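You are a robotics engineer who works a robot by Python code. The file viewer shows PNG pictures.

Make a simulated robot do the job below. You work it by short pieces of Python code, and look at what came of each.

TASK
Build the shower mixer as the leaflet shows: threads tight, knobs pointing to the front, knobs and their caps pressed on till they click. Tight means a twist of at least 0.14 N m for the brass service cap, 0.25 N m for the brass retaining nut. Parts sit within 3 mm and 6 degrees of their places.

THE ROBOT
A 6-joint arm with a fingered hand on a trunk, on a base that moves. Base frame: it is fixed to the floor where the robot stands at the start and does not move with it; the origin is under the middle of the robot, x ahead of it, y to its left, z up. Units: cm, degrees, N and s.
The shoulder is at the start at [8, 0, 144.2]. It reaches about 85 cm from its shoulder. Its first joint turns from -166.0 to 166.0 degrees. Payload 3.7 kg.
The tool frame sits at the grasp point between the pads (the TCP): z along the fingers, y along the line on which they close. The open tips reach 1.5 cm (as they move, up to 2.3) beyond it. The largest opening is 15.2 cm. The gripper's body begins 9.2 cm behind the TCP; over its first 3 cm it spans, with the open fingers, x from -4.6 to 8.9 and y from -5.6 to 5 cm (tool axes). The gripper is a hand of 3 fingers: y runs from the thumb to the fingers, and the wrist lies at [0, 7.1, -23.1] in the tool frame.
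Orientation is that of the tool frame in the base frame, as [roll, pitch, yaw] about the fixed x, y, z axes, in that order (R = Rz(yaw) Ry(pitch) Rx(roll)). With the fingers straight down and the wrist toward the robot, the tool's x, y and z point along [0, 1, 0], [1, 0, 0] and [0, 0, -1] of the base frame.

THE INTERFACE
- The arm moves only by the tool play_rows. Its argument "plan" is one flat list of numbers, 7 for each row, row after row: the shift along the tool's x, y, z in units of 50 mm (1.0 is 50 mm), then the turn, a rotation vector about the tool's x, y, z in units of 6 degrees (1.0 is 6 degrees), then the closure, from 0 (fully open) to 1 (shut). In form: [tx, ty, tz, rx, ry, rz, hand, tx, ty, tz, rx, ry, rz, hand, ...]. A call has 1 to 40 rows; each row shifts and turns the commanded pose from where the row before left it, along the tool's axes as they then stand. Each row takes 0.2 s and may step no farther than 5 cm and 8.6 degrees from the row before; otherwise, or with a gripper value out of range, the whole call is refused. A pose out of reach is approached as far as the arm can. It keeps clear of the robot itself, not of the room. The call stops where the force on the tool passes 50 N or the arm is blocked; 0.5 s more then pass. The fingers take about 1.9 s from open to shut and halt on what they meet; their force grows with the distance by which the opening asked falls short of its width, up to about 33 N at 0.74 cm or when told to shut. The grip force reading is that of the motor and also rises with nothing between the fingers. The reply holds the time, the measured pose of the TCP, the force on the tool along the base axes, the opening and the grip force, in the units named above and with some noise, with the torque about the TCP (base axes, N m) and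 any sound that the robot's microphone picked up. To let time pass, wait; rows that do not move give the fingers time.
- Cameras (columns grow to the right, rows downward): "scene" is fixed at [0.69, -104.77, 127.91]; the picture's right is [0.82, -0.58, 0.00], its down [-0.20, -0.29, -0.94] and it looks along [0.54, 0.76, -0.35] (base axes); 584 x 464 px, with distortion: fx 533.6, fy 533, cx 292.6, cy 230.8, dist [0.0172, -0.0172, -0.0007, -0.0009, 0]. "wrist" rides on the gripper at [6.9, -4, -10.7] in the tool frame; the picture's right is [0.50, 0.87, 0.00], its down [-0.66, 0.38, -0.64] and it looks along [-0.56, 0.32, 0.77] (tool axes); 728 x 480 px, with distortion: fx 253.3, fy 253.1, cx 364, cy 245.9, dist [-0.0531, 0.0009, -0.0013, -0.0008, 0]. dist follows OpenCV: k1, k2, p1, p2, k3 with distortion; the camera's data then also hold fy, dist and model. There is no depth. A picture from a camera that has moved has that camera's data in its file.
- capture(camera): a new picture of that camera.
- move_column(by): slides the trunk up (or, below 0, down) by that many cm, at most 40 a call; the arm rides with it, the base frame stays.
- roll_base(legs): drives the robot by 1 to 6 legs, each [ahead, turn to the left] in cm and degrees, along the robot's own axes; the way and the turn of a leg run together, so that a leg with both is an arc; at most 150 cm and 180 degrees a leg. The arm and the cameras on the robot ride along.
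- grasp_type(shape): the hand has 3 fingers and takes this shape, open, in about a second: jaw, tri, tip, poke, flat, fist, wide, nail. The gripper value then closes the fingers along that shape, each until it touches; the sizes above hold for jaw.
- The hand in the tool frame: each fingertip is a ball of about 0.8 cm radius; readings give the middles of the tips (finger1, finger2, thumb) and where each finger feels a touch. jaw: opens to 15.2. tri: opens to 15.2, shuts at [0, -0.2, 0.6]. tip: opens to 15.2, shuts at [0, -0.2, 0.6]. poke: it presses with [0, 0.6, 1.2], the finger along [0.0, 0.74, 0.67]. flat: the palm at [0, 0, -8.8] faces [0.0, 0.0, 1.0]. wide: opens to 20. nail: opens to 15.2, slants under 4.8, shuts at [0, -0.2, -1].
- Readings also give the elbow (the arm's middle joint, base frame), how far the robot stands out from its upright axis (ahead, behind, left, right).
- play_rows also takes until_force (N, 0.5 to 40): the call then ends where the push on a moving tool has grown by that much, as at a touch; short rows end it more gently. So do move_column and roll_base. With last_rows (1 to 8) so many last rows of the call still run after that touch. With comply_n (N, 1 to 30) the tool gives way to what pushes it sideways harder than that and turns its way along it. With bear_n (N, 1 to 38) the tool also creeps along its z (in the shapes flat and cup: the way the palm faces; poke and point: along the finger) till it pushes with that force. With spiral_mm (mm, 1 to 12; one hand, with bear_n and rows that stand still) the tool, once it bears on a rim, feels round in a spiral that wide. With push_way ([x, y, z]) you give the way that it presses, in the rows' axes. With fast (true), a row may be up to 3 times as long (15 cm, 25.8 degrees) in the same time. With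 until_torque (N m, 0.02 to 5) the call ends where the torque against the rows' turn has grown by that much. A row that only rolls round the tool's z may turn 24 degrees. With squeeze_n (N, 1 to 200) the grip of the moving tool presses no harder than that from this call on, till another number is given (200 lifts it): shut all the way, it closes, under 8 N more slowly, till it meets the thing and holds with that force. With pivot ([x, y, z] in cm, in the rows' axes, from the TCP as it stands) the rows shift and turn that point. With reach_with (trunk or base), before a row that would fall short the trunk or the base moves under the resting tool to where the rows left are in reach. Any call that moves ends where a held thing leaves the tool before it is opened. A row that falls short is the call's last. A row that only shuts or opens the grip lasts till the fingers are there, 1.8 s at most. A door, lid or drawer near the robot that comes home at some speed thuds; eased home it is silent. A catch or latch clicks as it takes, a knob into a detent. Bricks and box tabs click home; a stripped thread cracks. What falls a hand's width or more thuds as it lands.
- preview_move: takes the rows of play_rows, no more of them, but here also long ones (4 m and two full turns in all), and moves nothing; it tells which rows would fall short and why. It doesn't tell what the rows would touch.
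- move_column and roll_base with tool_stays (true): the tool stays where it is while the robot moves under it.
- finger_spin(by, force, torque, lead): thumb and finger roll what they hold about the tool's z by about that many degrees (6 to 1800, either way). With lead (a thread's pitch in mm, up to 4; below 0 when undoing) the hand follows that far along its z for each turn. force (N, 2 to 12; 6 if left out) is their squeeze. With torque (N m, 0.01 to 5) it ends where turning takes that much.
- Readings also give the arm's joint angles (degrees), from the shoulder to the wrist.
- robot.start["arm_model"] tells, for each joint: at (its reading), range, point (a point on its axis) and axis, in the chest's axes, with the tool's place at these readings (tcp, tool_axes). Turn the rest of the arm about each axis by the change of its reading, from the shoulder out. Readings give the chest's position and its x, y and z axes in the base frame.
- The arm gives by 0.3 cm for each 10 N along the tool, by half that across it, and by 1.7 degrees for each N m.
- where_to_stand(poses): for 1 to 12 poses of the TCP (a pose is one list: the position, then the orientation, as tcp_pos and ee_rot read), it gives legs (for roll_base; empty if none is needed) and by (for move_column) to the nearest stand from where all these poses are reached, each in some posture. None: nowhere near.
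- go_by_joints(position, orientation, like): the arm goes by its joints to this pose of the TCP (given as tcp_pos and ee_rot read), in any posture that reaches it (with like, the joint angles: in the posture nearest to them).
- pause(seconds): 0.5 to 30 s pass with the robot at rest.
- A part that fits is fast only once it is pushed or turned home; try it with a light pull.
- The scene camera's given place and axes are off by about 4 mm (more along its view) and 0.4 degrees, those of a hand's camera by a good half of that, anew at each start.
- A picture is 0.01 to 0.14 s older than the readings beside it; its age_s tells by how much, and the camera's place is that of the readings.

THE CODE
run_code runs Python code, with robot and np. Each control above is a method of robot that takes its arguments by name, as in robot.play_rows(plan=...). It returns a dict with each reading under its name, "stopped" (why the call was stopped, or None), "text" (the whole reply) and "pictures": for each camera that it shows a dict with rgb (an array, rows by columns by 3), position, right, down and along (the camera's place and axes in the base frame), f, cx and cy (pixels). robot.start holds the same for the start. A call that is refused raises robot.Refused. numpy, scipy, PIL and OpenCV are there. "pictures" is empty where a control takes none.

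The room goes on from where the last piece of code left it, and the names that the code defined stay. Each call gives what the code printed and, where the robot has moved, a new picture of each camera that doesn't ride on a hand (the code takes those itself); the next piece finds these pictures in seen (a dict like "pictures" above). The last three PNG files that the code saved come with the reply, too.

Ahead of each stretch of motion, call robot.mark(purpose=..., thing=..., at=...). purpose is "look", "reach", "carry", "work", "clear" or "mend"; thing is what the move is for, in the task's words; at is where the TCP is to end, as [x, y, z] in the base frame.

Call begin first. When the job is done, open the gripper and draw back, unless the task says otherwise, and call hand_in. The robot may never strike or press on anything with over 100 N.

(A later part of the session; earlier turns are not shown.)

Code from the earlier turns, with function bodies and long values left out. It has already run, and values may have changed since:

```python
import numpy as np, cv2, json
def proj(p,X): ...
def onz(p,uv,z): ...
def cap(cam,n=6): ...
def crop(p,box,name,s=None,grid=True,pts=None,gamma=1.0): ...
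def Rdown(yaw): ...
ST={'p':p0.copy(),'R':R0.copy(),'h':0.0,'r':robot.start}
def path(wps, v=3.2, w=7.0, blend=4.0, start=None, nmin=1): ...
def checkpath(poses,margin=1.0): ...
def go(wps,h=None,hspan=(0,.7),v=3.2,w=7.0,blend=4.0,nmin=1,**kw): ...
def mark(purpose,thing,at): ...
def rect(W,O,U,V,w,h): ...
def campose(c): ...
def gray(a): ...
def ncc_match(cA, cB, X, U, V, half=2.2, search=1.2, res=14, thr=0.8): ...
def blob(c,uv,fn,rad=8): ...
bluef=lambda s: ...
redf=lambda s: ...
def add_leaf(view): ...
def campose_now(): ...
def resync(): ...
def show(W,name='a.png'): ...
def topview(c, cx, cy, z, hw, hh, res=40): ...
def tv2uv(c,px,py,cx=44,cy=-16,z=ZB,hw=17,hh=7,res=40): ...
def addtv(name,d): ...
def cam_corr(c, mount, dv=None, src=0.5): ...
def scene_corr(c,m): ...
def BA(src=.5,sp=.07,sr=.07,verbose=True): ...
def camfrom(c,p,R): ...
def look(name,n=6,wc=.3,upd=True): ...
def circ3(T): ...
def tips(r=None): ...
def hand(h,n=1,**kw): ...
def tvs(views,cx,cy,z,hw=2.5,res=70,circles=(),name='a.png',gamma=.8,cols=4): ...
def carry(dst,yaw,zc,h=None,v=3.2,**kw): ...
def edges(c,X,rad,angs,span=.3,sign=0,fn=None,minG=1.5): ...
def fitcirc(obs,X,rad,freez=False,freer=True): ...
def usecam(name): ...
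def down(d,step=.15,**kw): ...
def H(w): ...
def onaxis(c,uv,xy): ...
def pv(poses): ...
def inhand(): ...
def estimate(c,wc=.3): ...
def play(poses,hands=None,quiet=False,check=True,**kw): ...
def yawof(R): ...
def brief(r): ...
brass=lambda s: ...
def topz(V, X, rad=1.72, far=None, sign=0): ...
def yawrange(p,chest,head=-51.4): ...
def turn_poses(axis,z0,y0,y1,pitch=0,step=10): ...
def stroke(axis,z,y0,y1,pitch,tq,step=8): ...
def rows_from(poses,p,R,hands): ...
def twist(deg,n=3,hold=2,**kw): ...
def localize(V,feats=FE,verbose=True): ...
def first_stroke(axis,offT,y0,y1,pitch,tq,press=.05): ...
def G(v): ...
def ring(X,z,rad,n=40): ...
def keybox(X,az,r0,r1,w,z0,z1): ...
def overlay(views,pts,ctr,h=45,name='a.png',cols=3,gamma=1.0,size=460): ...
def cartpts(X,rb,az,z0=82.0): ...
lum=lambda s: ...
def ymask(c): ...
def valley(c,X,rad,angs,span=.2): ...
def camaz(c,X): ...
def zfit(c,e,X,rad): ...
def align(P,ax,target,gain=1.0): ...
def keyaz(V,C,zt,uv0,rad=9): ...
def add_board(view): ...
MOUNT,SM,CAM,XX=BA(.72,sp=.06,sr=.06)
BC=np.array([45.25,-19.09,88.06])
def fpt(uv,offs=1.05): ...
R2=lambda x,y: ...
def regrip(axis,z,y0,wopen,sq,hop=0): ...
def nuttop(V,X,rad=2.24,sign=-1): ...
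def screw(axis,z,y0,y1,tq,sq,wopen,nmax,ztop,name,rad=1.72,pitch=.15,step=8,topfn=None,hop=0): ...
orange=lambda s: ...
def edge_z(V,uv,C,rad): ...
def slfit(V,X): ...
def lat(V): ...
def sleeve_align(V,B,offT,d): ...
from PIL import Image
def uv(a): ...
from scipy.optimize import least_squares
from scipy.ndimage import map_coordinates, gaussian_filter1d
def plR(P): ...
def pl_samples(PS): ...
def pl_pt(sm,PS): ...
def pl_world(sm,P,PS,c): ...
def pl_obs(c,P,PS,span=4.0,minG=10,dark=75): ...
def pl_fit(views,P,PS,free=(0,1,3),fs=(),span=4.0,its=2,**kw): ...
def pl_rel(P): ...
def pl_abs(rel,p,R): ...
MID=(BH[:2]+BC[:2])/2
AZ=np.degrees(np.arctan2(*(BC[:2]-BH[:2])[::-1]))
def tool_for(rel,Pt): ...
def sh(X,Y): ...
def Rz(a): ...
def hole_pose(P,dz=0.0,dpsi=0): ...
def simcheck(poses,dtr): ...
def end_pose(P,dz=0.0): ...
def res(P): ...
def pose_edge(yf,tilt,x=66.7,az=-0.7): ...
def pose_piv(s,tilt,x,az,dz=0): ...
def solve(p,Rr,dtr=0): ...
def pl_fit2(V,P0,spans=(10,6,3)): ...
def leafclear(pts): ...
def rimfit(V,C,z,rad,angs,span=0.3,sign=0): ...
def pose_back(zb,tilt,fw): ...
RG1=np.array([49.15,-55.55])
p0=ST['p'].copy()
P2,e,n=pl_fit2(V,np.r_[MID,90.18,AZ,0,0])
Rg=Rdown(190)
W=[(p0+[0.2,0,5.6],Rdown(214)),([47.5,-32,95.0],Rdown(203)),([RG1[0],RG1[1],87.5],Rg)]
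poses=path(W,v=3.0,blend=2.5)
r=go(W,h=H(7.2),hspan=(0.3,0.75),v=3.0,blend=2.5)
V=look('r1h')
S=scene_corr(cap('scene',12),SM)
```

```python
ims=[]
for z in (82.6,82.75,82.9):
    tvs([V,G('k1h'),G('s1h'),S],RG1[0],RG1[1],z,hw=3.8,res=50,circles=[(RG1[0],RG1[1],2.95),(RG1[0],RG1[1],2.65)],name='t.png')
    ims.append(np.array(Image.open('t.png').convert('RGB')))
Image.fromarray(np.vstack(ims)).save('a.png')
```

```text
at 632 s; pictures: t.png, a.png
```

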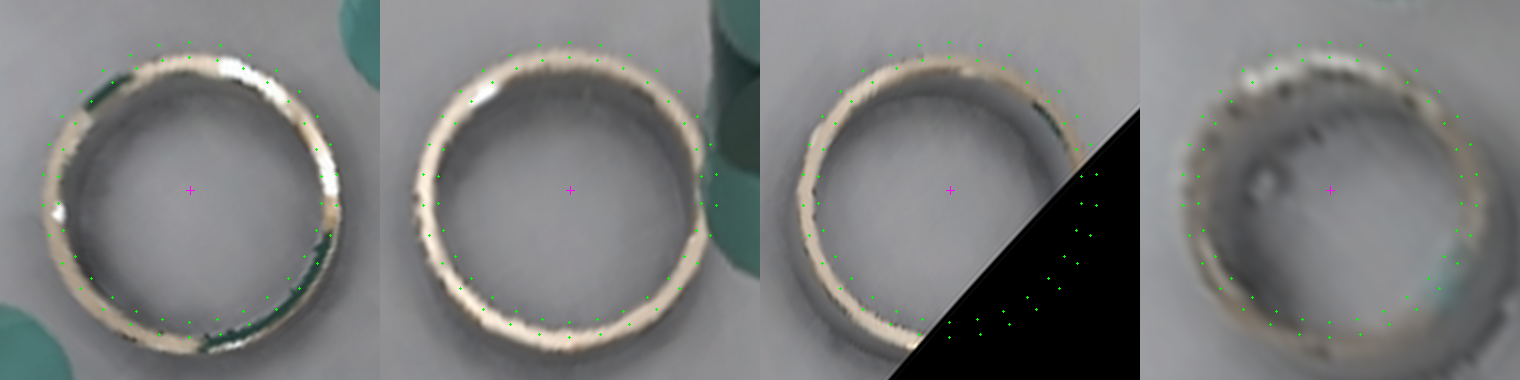

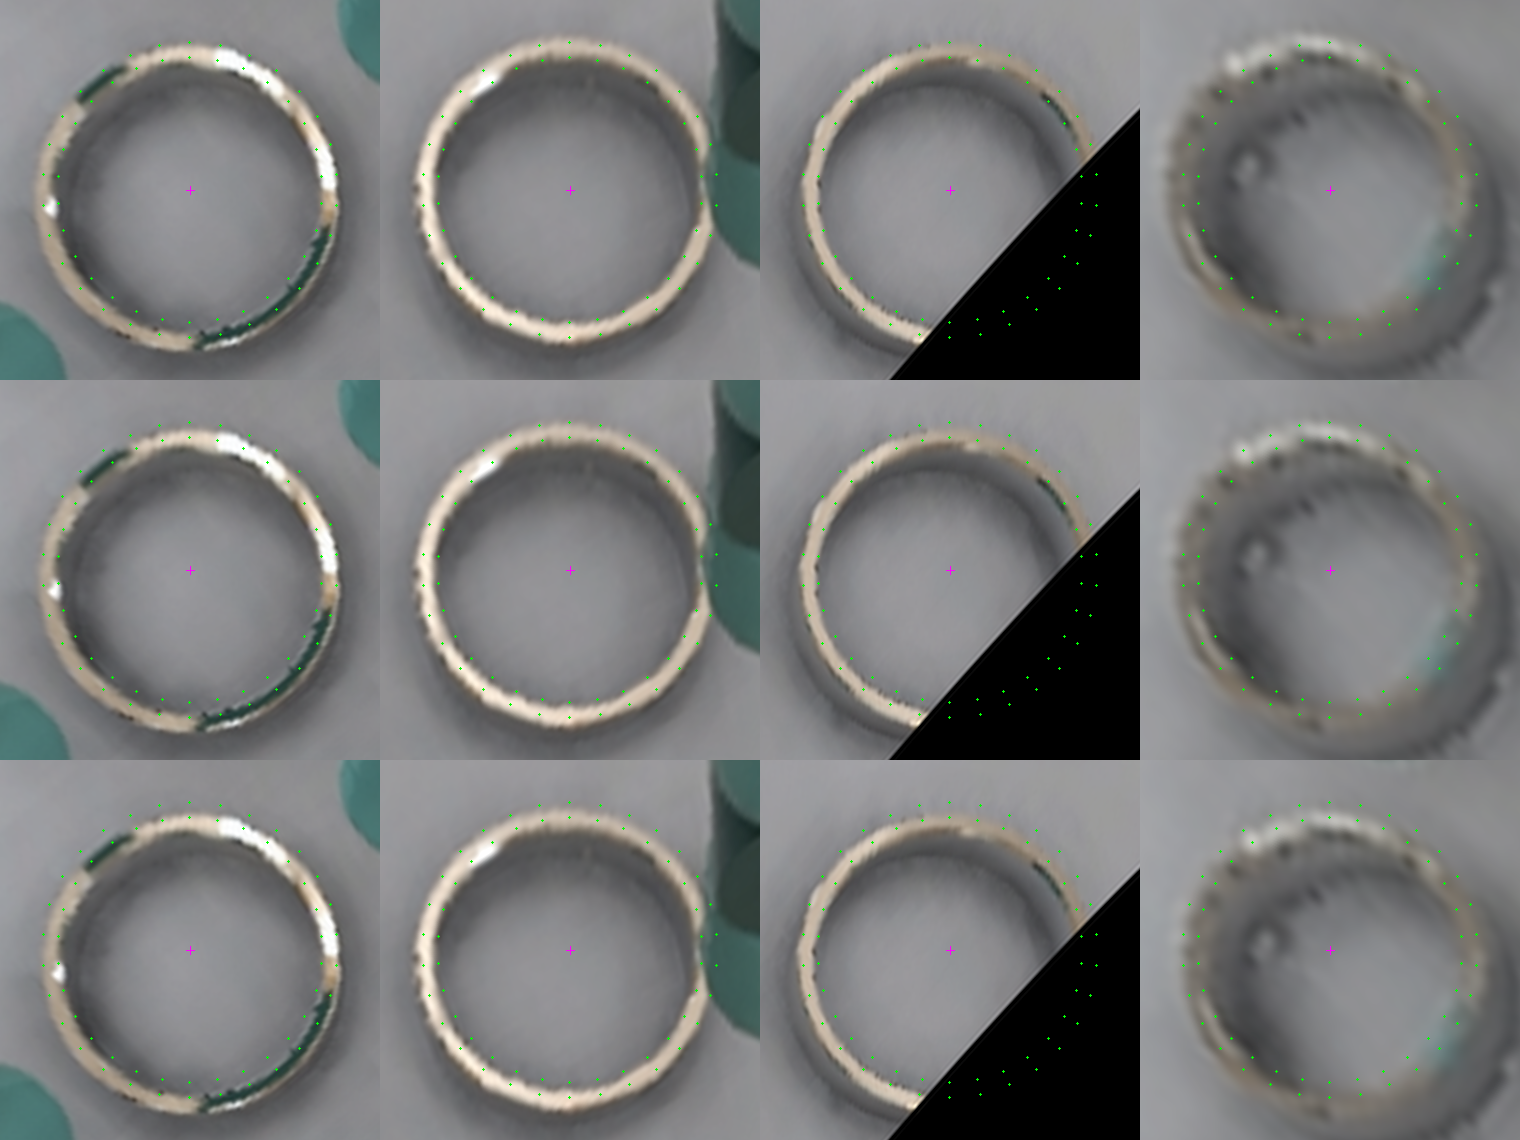

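```python
RG1=np.array([48.93,-55.5]); Rg=Rdown(190)
r=go([([RG1[0],RG1[1],85.2],Rg)],h=H(5.5),hspan=(0,0.3),v=0.8)
print(r['fingertips'])
V=look('r1h2'); show(V)
```

```text
time: 633.0 | tcp_pos: [48.98, -55.46, 85.3] | ee_rot: [-179.9, 0.2, -170.1] | force: [-0.2, -0.6, 0.1] | torque: [0.02, 0.04, 0.02] | grip_width: 5.57 | grasp_force: 0.1 | joint angles: [-7.7, 20.4, 0.0, 75.2, -24.9, -63.7, -139.0] | joints allow a turn about the tool's z of: [90.0, -20.0]
  ST [ 48.93 -55.5   85.2 ] yaw 190.0
[[2.98, 1.82, -0.48], [-3.04, 1.79, -0.5], [-0.07, -3.58, -0.55]]
look r1h2 cam-cmd [ 0.12 -0.06 -0.09] tcp-cmd [0.05 0.04 0.1 ] rot [ 0.01 -0.23 -0.02]
at 633 s; pictures: scene, a.png
```

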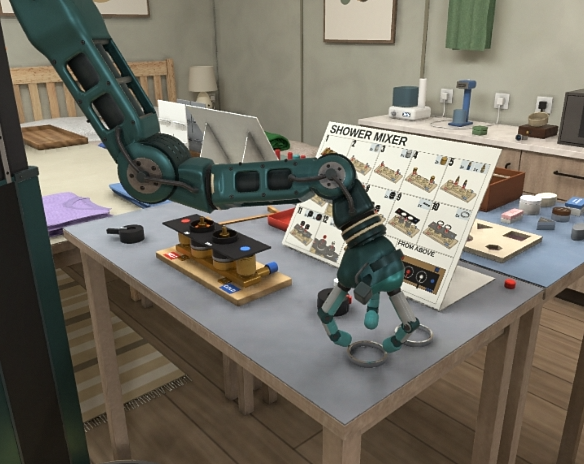

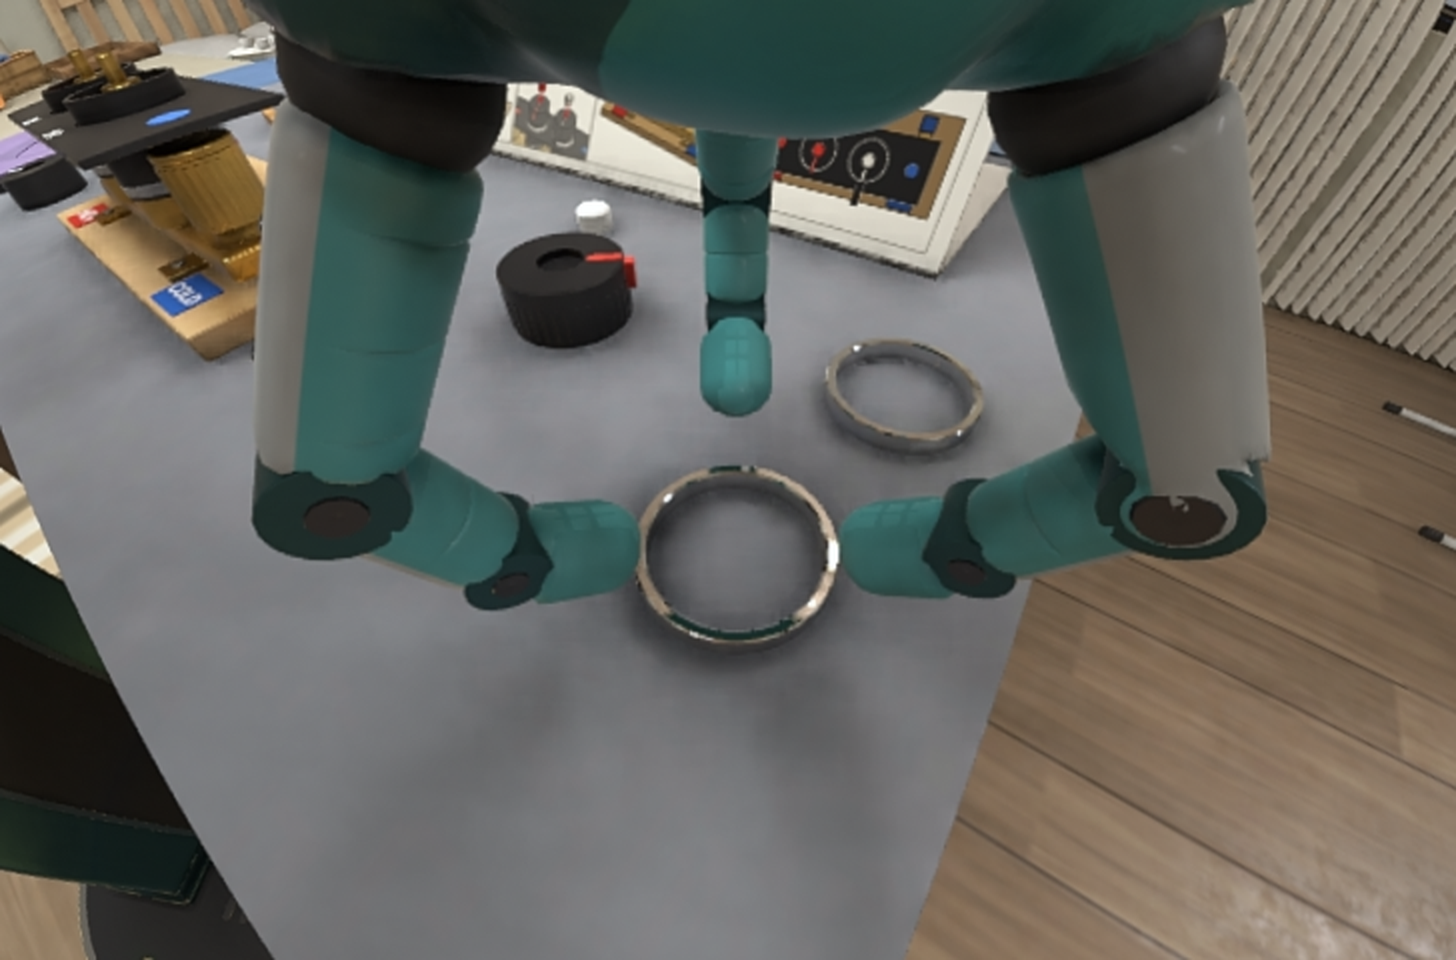

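```python
print(G('oc2').keys())
crop(G('oc2'),(270,170,450,330),'a.png',gamma=0.8)
crop(G('ol2'),(270,170,450,330),'b.png',gamma=0.8)
crop(G('ol'),(270,170,450,330),'c.png',gamma=0.8)
```

```text
dict_keys(['position', 'right', 'down', 'along', 'f', 'cx', 'cy', 'fy', 'dist', 'model', 'age_s', 'rgb', 'cmd', 'meas', 'h', 'tool'])
at 633 s; pictures: a.png, b.png, c.png
```

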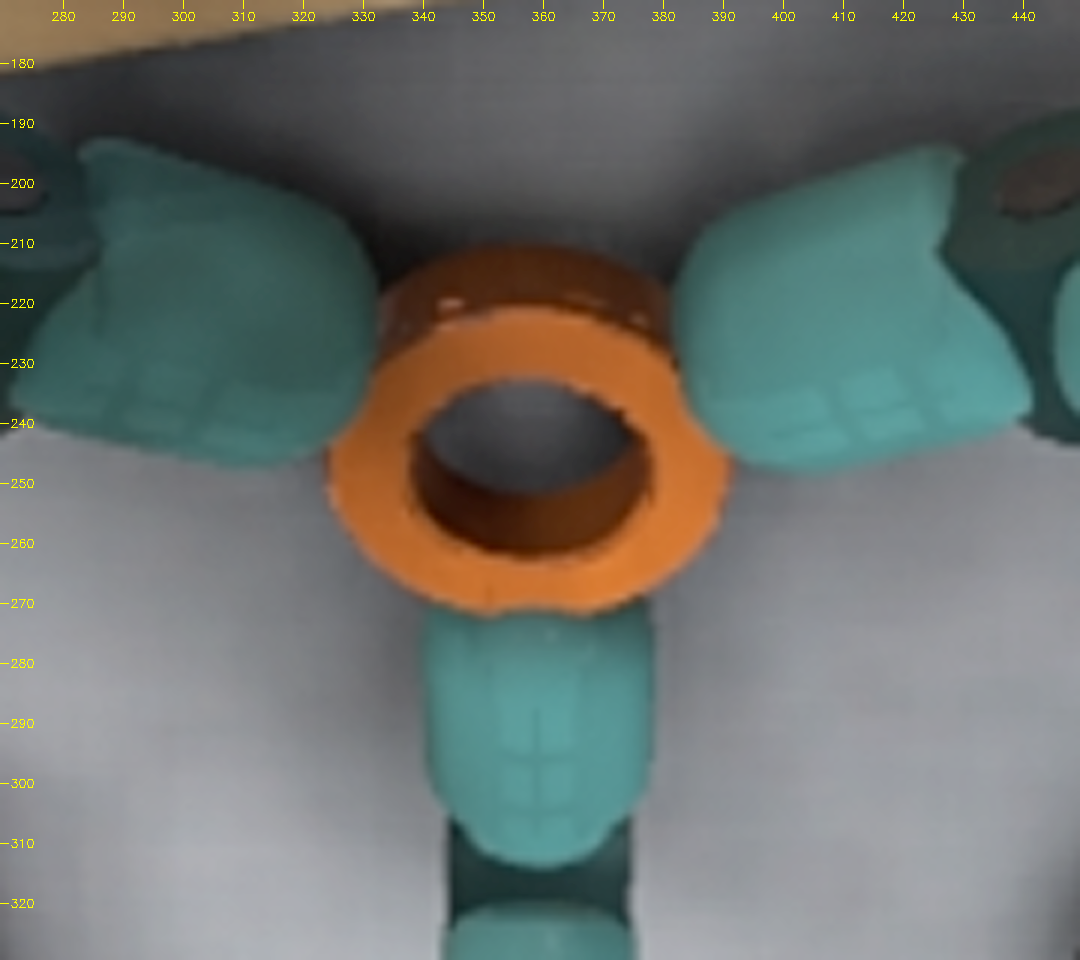

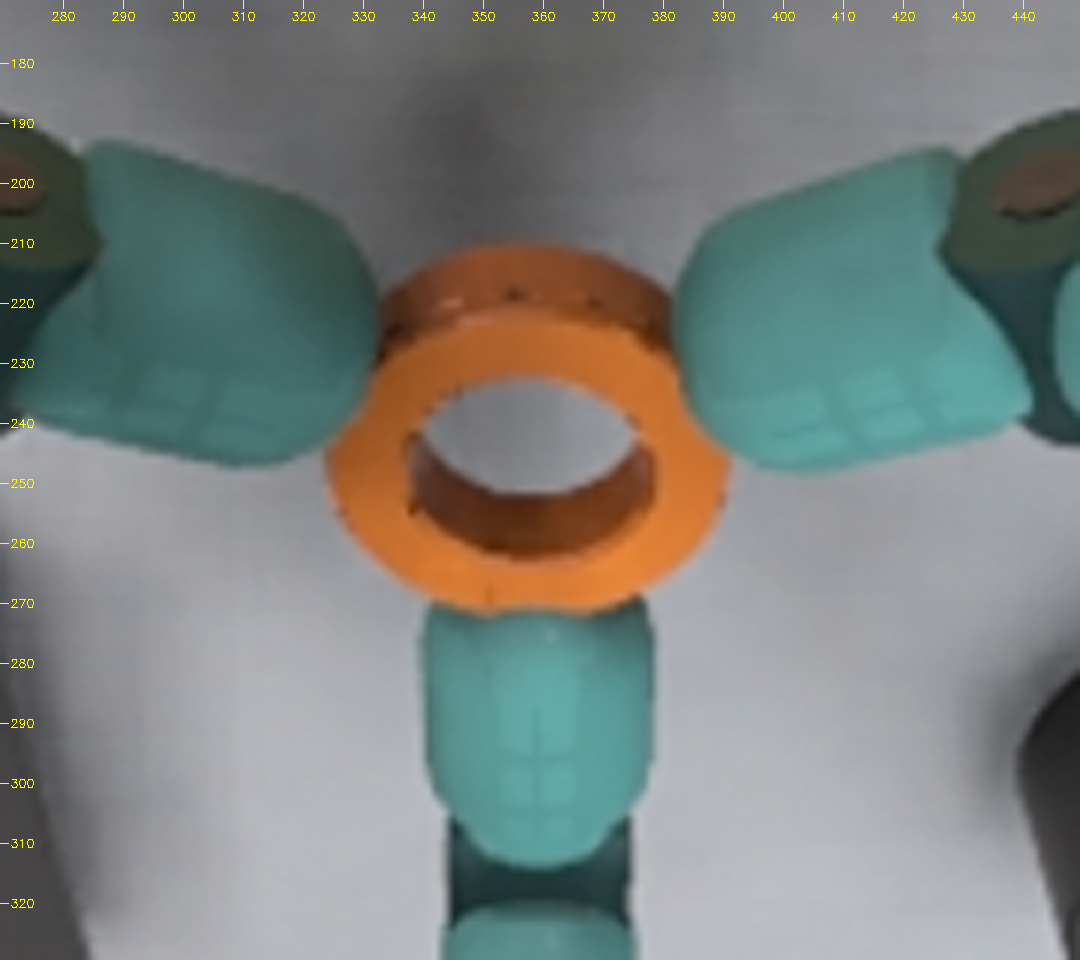

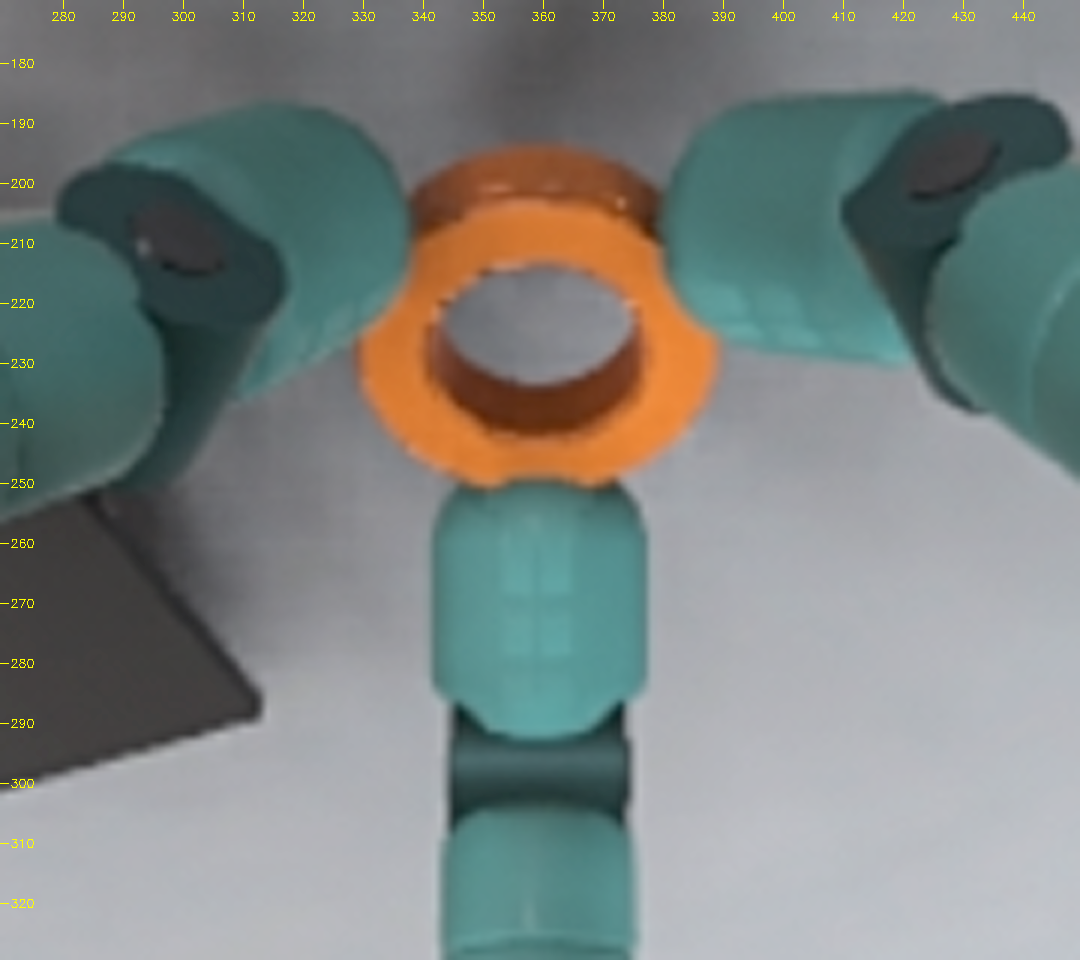

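```python
def ringfit(V,C,z,rad=2.83):
    # brightness ridge of the ring's top face in a rectified view
    T=topview(V,C[0],C[1],z,4,4,res=40).astype(float)
    return T
tvs([V],RG1[0],RG1[1],82.8,hw=3.8,res=70,circles=[(RG1[0],RG1[1],3.0),(RG1[0],RG1[1],2.65)],name='b.png')
g=RG1+[0.0,0.0]
mark('reach','chrome ring',[g[0],g[1],82.3])
r=go([([g[0],g[1],83.6],Rg)],h=H(6.2),hspan=(0,0.2),v=0.7)
r=go([([g[0],g[1],82.3],Rg)],v=0.25,until_force=3)
print(r['fingertips'],r.get('touch'))
V=look('r1g'); crop(V,(250,130,470,330),'a.png',gamma=0.8)
```

```text
time: 634.1 | tcp_pos: [49.09, -55.45, 83.79] | ee_rot: [-179.7, -0.1, -170.1] | force: [0.1, 0.5, -0.5] | torque: [0.03, 0.0, -0.04] | grip_width: 6.05 | grasp_force: 0.1 | joint angles: [-7.9, 20.5, 0.0, 71.5, -26.3, -60.5, -137.0] | joints allow a turn about the tool's z of: [80.0, -20.0]
  ST [ 48.93 -55.5   83.6 ] yaw 190.0
time: 635.9 | tcp_pos: [49.08, -55.45, 82.86] | ee_rot: [-179.7, -0.1, -170.1] | force: [1.2, -0.3, 0.6] | torque: [0.01, 0.0, -0.04] | grip_width: 6.05 | grasp_force: 0.0 | joint angles: [-7.8, 20.7, 0.0, 69.5, -26.8, -58.7, -136.1] | joints allow a turn about the tool's z of: [70.0, -20.0] | stopped in row 6: the force on the tool changed by as much as was asked; the commanded pose now lies on the row's line, as far along as the tool got
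  ST [ 48.93 -55.5   82.76] yaw 190.0
[[3.4, 1.94, -0.16], [-3.43, 1.82, -0.12], [0.0, -3.84, -0.1]] None
look r1g cam-cmd [-0.05 -0.03 -0.05] tcp-cmd [0.15 0.05 0.1 ] rot [-0.21 -0.03 -0.  ]
at 636 s; pictures: scene, b.png, a.png
```

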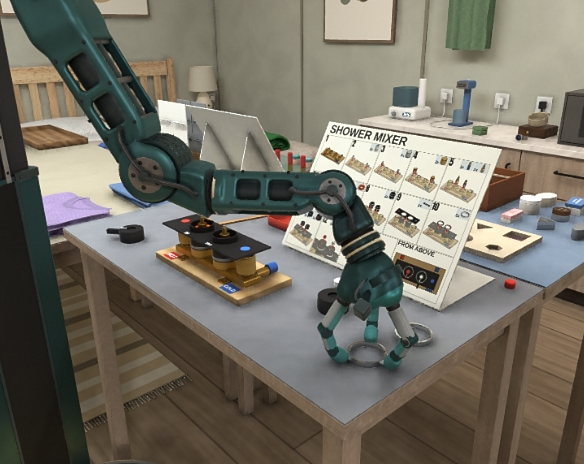

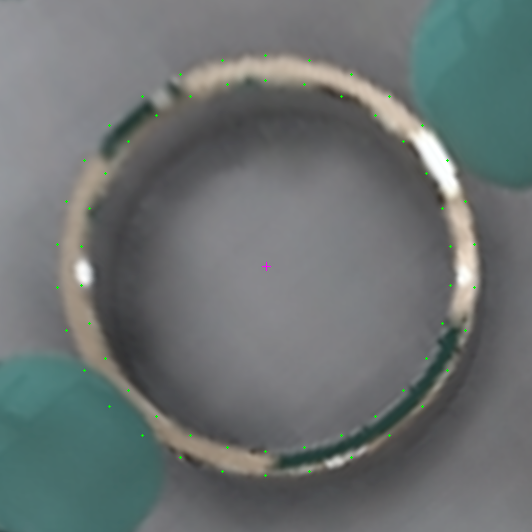

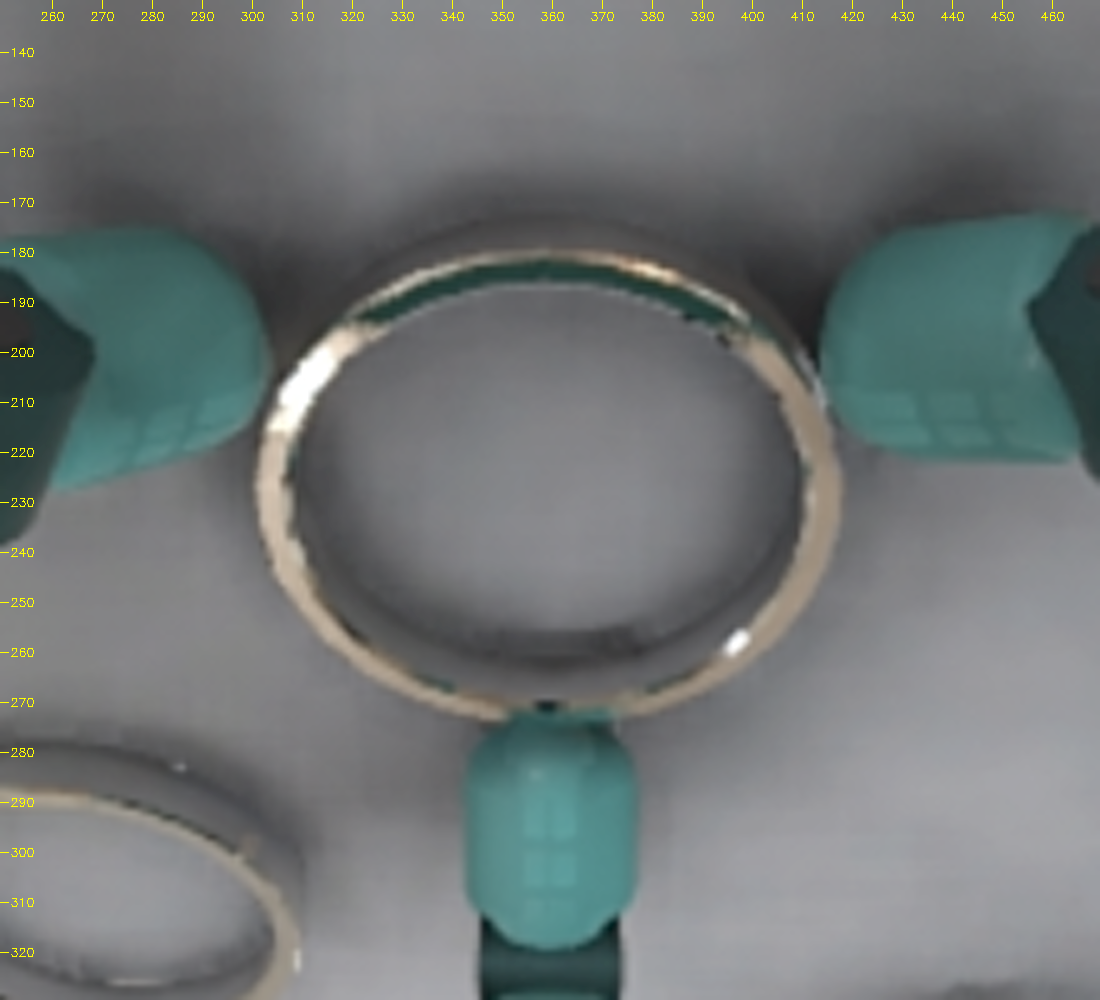

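```python
p0=ST['p'].copy(); R0=ST['R'].copy()
poses=[(p0+[0,0,-0.25],R0),(p0+[0,0,-0.45],R0)]+[(p0+[0,0,-0.45],R0)]*4
r=play(poses,[H(4.9)]*6,squeeze_n=5)
print(r['fingertips'],r.get('touch'))
V=look('r1c'); crop(V,(250,130,470,330),'a.png',gamma=0.8)
```

```text
time: 637.1 | tcp_pos: [48.93, -55.46, 82.57] | ee_rot: [-179.6, -0.1, -170.1] | force: [0.0, -0.6, 1.8] | mean force: [-0.43, -0.13, 2.31] | torque: [-0.04, -0.04, -0.03] | grip_width: 5.56 | grasp_force: 4.7 | touch: [[2.49, 1.47, -0.41], [-2.49, 1.52, -0.43], [-0.05, -3.04, -0.08]] | joint angles: [-8.0, 20.8, 0.0, 68.5, -27.2, -57.9, -135.5] | joints allow a turn about the tool's z of: [70.0, -20.0]
  ST [ 48.94 -55.51  82.31] yaw 190.0
[[3.06, 1.8, -0.51], [-3.0, 1.68, -0.53], [0.03, -3.56, -0.34]] [[2.49, 1.47, -0.41], [-2.49, 1.52, -0.43], [-0.05, -3.04, -0.08]]
look r1c cam-cmd [ 0.09 -0.03 -0.07] tcp-cmd [-0.01  0.05  0.26] rot [-0.15 -0.01 -0.01]
at 637 s; pictures: scene, a.png
```

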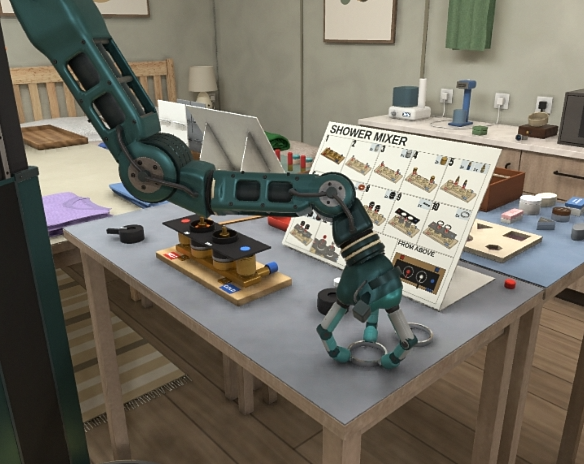

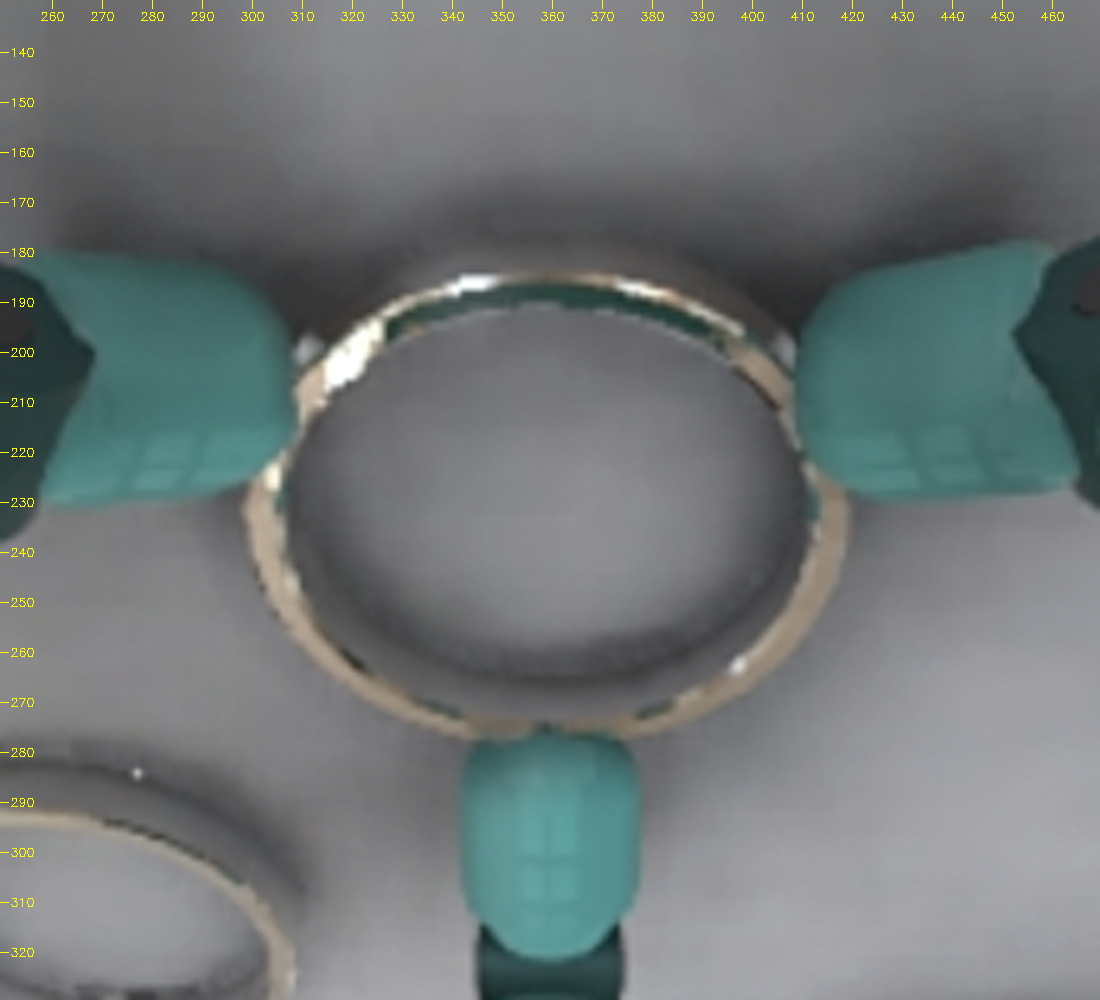

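```python
mark('carry','chrome ring',[BC[0],BC[1],90.6])
p0=ST['p'].copy()
poses=path([(p0+[0,0,2.2],R0)],v=0.5); poses+=[poses[-1]]*3
r=play(poses)
print(r['fingertips'],r.get('touch'))
V=look('r1l'); crop(V,(250,130,470,330),'a.png',gamma=0.8)
```

```text
time: 639.0 | tcp_pos: [48.96, -55.36, 84.54] | ee_rot: [-179.9, -0.4, -170.1] | force: [-0.3, -0.3, 1.1] | mean force: [-0.22, 0.2, -0.26] | torque: [-0.01, 0.02, 0.0] | grip_width: 5.56 | grasp_force: 5.1 | touch: [[2.46, 1.37, -0.33], [-2.49, 1.48, -0.46], [0.06, -2.91, -0.44]] | joint angles: [-8.0, 20.7, 0.0, 73.4, -25.8, -62.6, -138.2] | joints allow a turn about the tool's z of: [80.0, -20.0]
  ST [ 48.98 -55.51  84.52] yaw 190.0
[[3.06, 1.8, -0.51], [-3.0, 1.68, -0.53], [0.03, -3.56, -0.34]] [[2.46, 1.37, -0.33], [-2.49, 1.48, -0.46], [0.06, -2.91, -0.44]]
look r1l cam-cmd [-0.01 -0.04  0.06] tcp-cmd [-0.02  0.15  0.02] rot [ 0.06  0.29 -0.06]
at 639 s; pictures: scene, a.png
```

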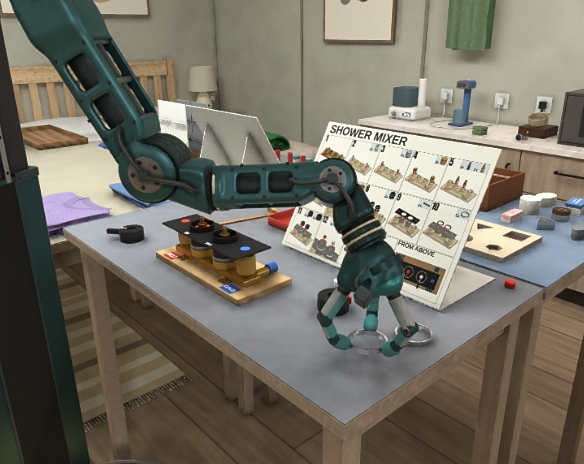

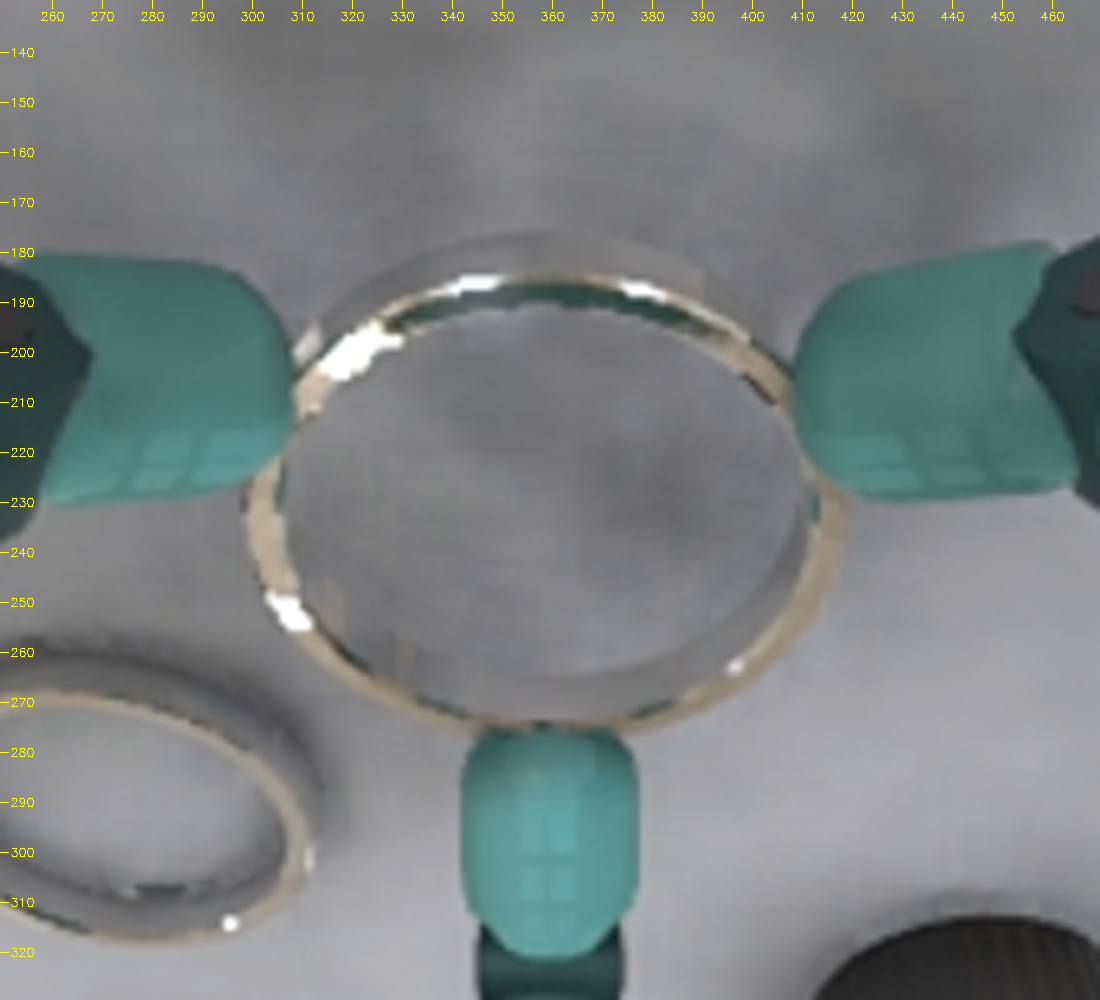

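```python
R=Rdown(205)
W=[([48.6,-50,89.0],Rdown(191)),([46.6,-33,93.6],Rdown(199)),([BC[0],BC[1],93.9],R)]
poses=path(W,v=1.7,w=3,blend=5); print(len(poses),checkpath(poses))
if pv(poses):
    r=play(poses)
    print(r['fingertips'],r.get('touch'))
    V=look('r1C'); show(V); crop(V,(260,110,460,310),'b.png',gamma=0.6)
```

```text
25 (np.float64(5.9), (24, array([ -67.,   -3.,  126.,  -42., -109., -119.])))
preview: every row is in reach
time: 644.3 | tcp_pos: [45.14, -19.06, 94.08] | ee_rot: [180.0, 0.2, -154.8] | force: [0.2, 1.0, -0.3] | torque: [0.03, -0.03, 0.01] | grip_width: 5.51 | grasp_force: 5.2 | touch: [[2.56, 1.43, -0.43], [-2.53, 1.55, -0.47], [0.02, -2.91, -0.4]] | joint angles: [-67.6, -3.4, 0.0, 126.7, -42.2, -109.5, -118.6] | joints allow a turn about the tool's z of: [10.0, -60.0]
  ST [ 45.25 -19.09  93.9 ] yaw 205.0
[[3.06, 1.8, -0.51], [-3.0, 1.68, -0.53], [0.01, -3.43, -0.55]] [[2.56, 1.43, -0.43], [-2.53, 1.55, -0.47], [0.02, -2.91, -0.4]]
look r1C cam-cmd [-0.27 -0.06  0.09] tcp-cmd [-0.11  0.03  0.18] rot [ 0.07 -0.15  0.11]
at 644 s; pictures: scene, a.png, b.png
```

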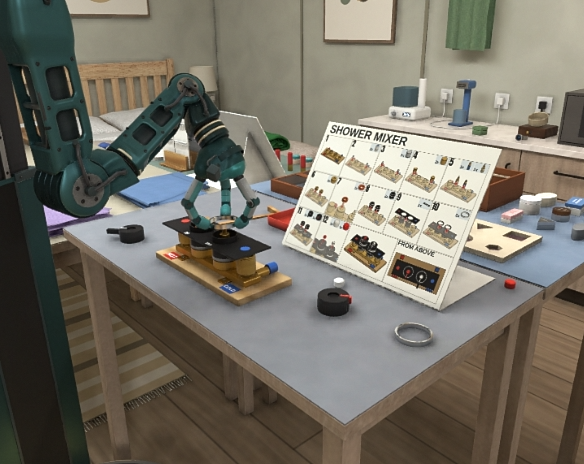

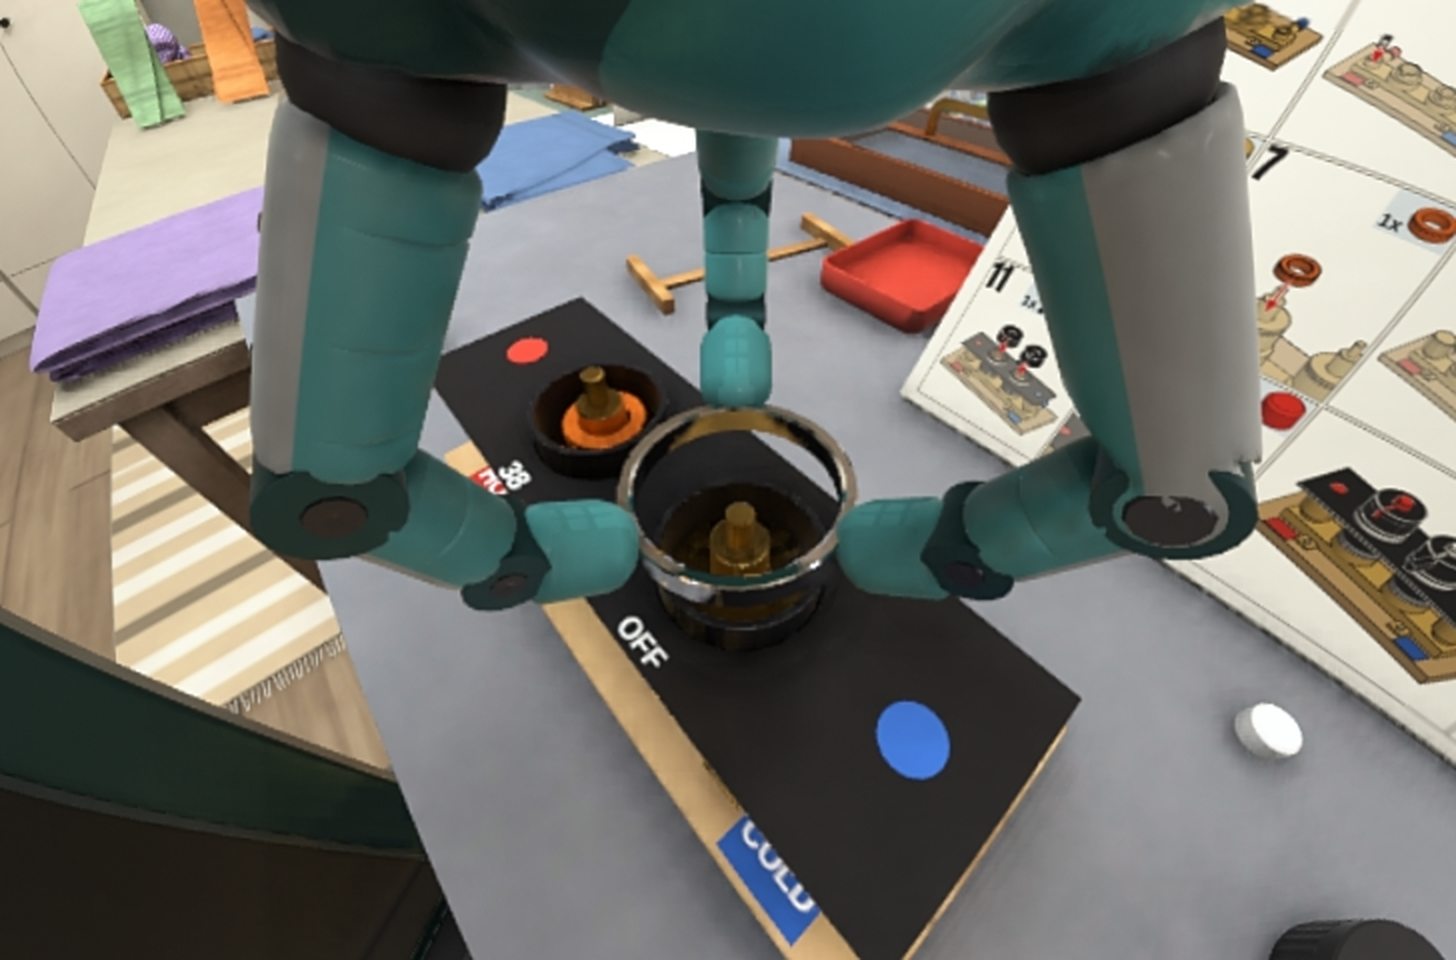

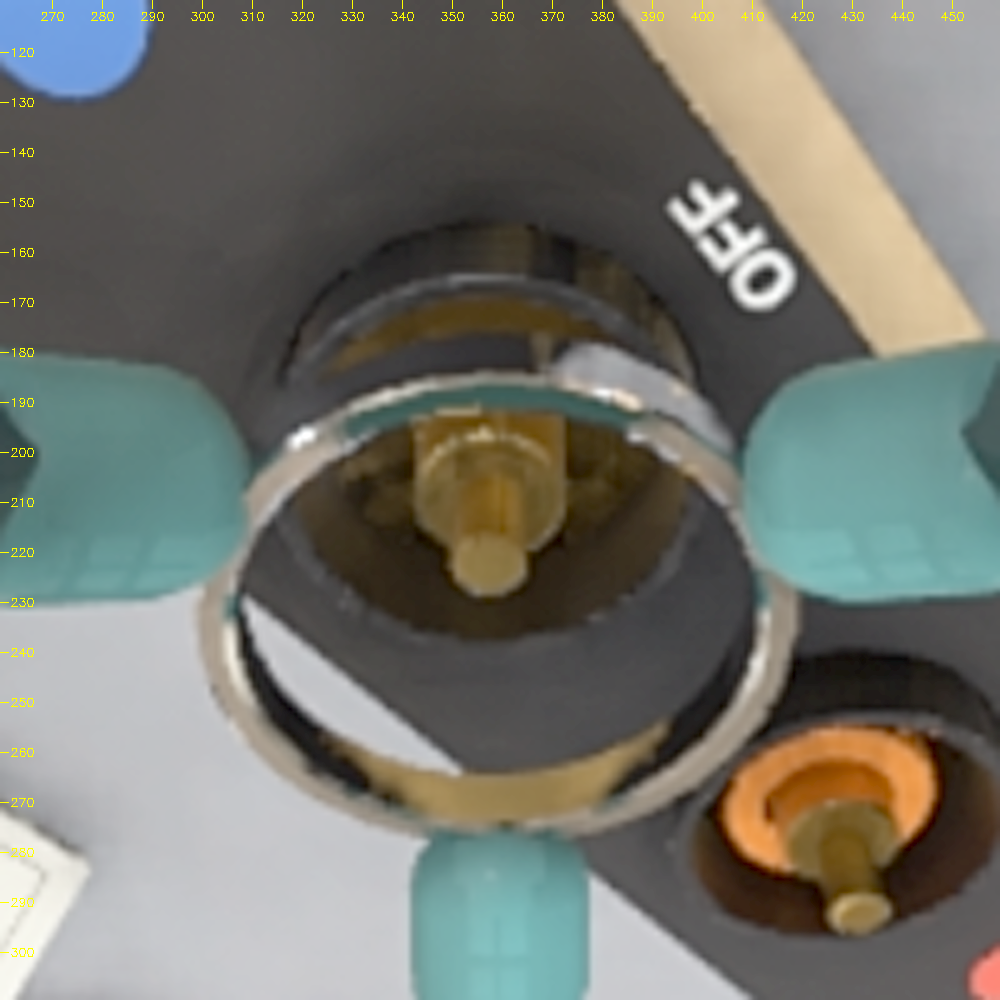

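```python
def circ_pts(V,pts,z,rad=None):
    X=np.array([onz(V,p,z) for p in pts])[:,:2]
    s=least_squares(lambda a: np.linalg.norm(X-a[:2],axis=1)-(a[2] if rad is None else rad),np.r_[X.mean(0),2.7])
    return np.round(s.x,3),np.round(np.abs(s.fun).max(),3)
def autocirc(V,C,z,rad,angs,span=0.3,sign=0,minG=1.5,fixr=False):
    g=V['rgb'].astype(float).mean(2); C=np.array(C[:2],float)
    for it in range(2):
        X=[]
        for a in angs:
            s=np.arange(-span,span+1e-6,0.01); u=uv(a)
            P3=np.c_[C+np.outer(rad+s,u),np.full(len(s),z)]
            px=proj(V,P3); prof=map_coordinates(g,[px[:,1],px[:,0]],order=1)
            gr=gaussian_filter1d(prof,3,order=1,mode='nearest')*5
            gg=np.abs(gr) if sign==0 else sign*gr
            i=np.argmax(gg)
            if gg[i]>minG and 2<i<len(s)-3: X.append(C+(rad+s[i])*u)
        X=np.array(X)
        sol=least_squares(lambda a: np.linalg.norm(X-a[:2],axis=1)-(rad if fixr else a[2]),np.r_[C,rad],loss='cauchy',f_scale=0.03)
        C=sol.x[:2]; rad=rad if fixr else sol.x[2]; span=0.18
    return np.round(C,3),round(rad,3),len(X),round(np.median(np.abs(sol.fun)),3)
ca=yawof(ST['R'])+30
zt=V['position'][2]-10.3
print('cam z',V['position'][2])
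for z in (94.3,94.4,94.5):
    print(z,autocirc(V,BC+[-0.2,0,0],z,3.0,np.r_[ca+np.arange(-30,31,6),ca+np.arange(85,160,6),ca-np.arange(85,160,6)],sign=-1))
print('spindle',onz(V,(357.5,222.7),92.85))
print('sleeve inner',autocirc(V,BC+[-0.1,0,0],91.3,2.35,np.r_[ca+np.arange(-25,26,5),ca+np.arange(120,241,5)],sign=1,minG=0.7))
tvs([V],BC[0],BC[1],94.4,hw=3.8,res=70,circles=[(BC[0],BC[1],3.0),(BC[0],BC[1],2.65)],name='a.png')
tvs([V],BC[0],BC[1],91.3,hw=3.8,res=70,circles=[(BC[0],BC[1],2.55),(BC[0],BC[1],2.35)],name='b.png',gamma=0.5)
```

```text
cam z 104.29468434734338
94.3 (array([ 45.01, -19.07]), np.float64(2.919), 27, np.float64(0.012))
94.4 (array([ 44.96, -19.13]), np.float64(2.888), 27, np.float64(0.012))
94.5 (array([ 44.92, -19.2 ]), np.float64(2.86), 27, np.float64(0.009))
spindle [ 45.22 -19.08  92.85]
sleeve inner (array([ 45.15, -19.23]), np.float64(2.428), 36, np.float64(0.014))
at 644 s; pictures: a.png, b.png
```

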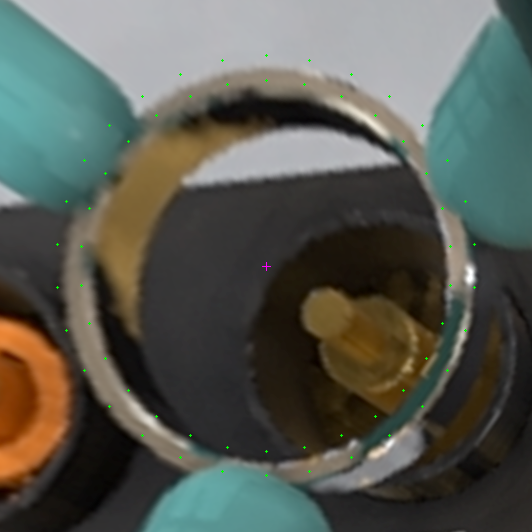

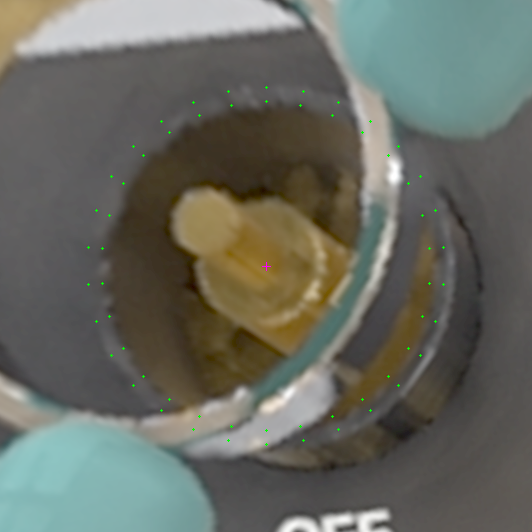

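```python
def ringangs(ca): return np.r_[ca+np.arange(-30,31,6),ca+np.arange(85,160,6),ca-np.arange(85,160,6)]
for n in ['r1h','r1h2','r1g','r1c']:
    c=G(n); o=autocirc(c,RG1,82.8,3.0,ringangs(220),sign=-1); print(n,c['position'][2]-82.8,o, c['tool'][0] if 'tool' in c else '')
print(V['tool'][0], V['position'])
def ringpose(V,C,z0,rad):
    zs=np.array([z0-0.15,z0+0.15]); o=[autocirc(V,C,z,rad,ringangs(yawof(ST['R'])+30),sign=-1) for z in zs]
    k=(rad-o[0][1])/(o[1][1]-o[0][1]); return np.r_[o[0][0]+k*(o[1][0]-o[0][0]),zs[0]+k*0.3]
```

```text
r1h 14.950258735037423 (array([ 48.88, -55.57]), np.float64(2.991), 37, np.float64(0.012)) [ 49.15 -55.61  87.43]
r1h2 12.684500737790913 (array([ 48.91, -55.57]), np.float64(2.981), 35, np.float64(0.008)) [ 49.   -55.52  85.18]
r1g 10.303838468791469 (array([ 48.88, -55.51]), np.float64(2.976), 37, np.float64(0.011)) [ 48.94 -55.51  82.76]
r1c 9.884239727365937 (array([ 48.91, -55.55]), np.float64(2.949), 37, np.float64(0.008)) [ 48.98 -55.51  82.32]
[ 45.09 -19.11  93.98] [ 40.41 -25.46 104.29]
at 644 s; pictures: none, as the robot has not moved
```

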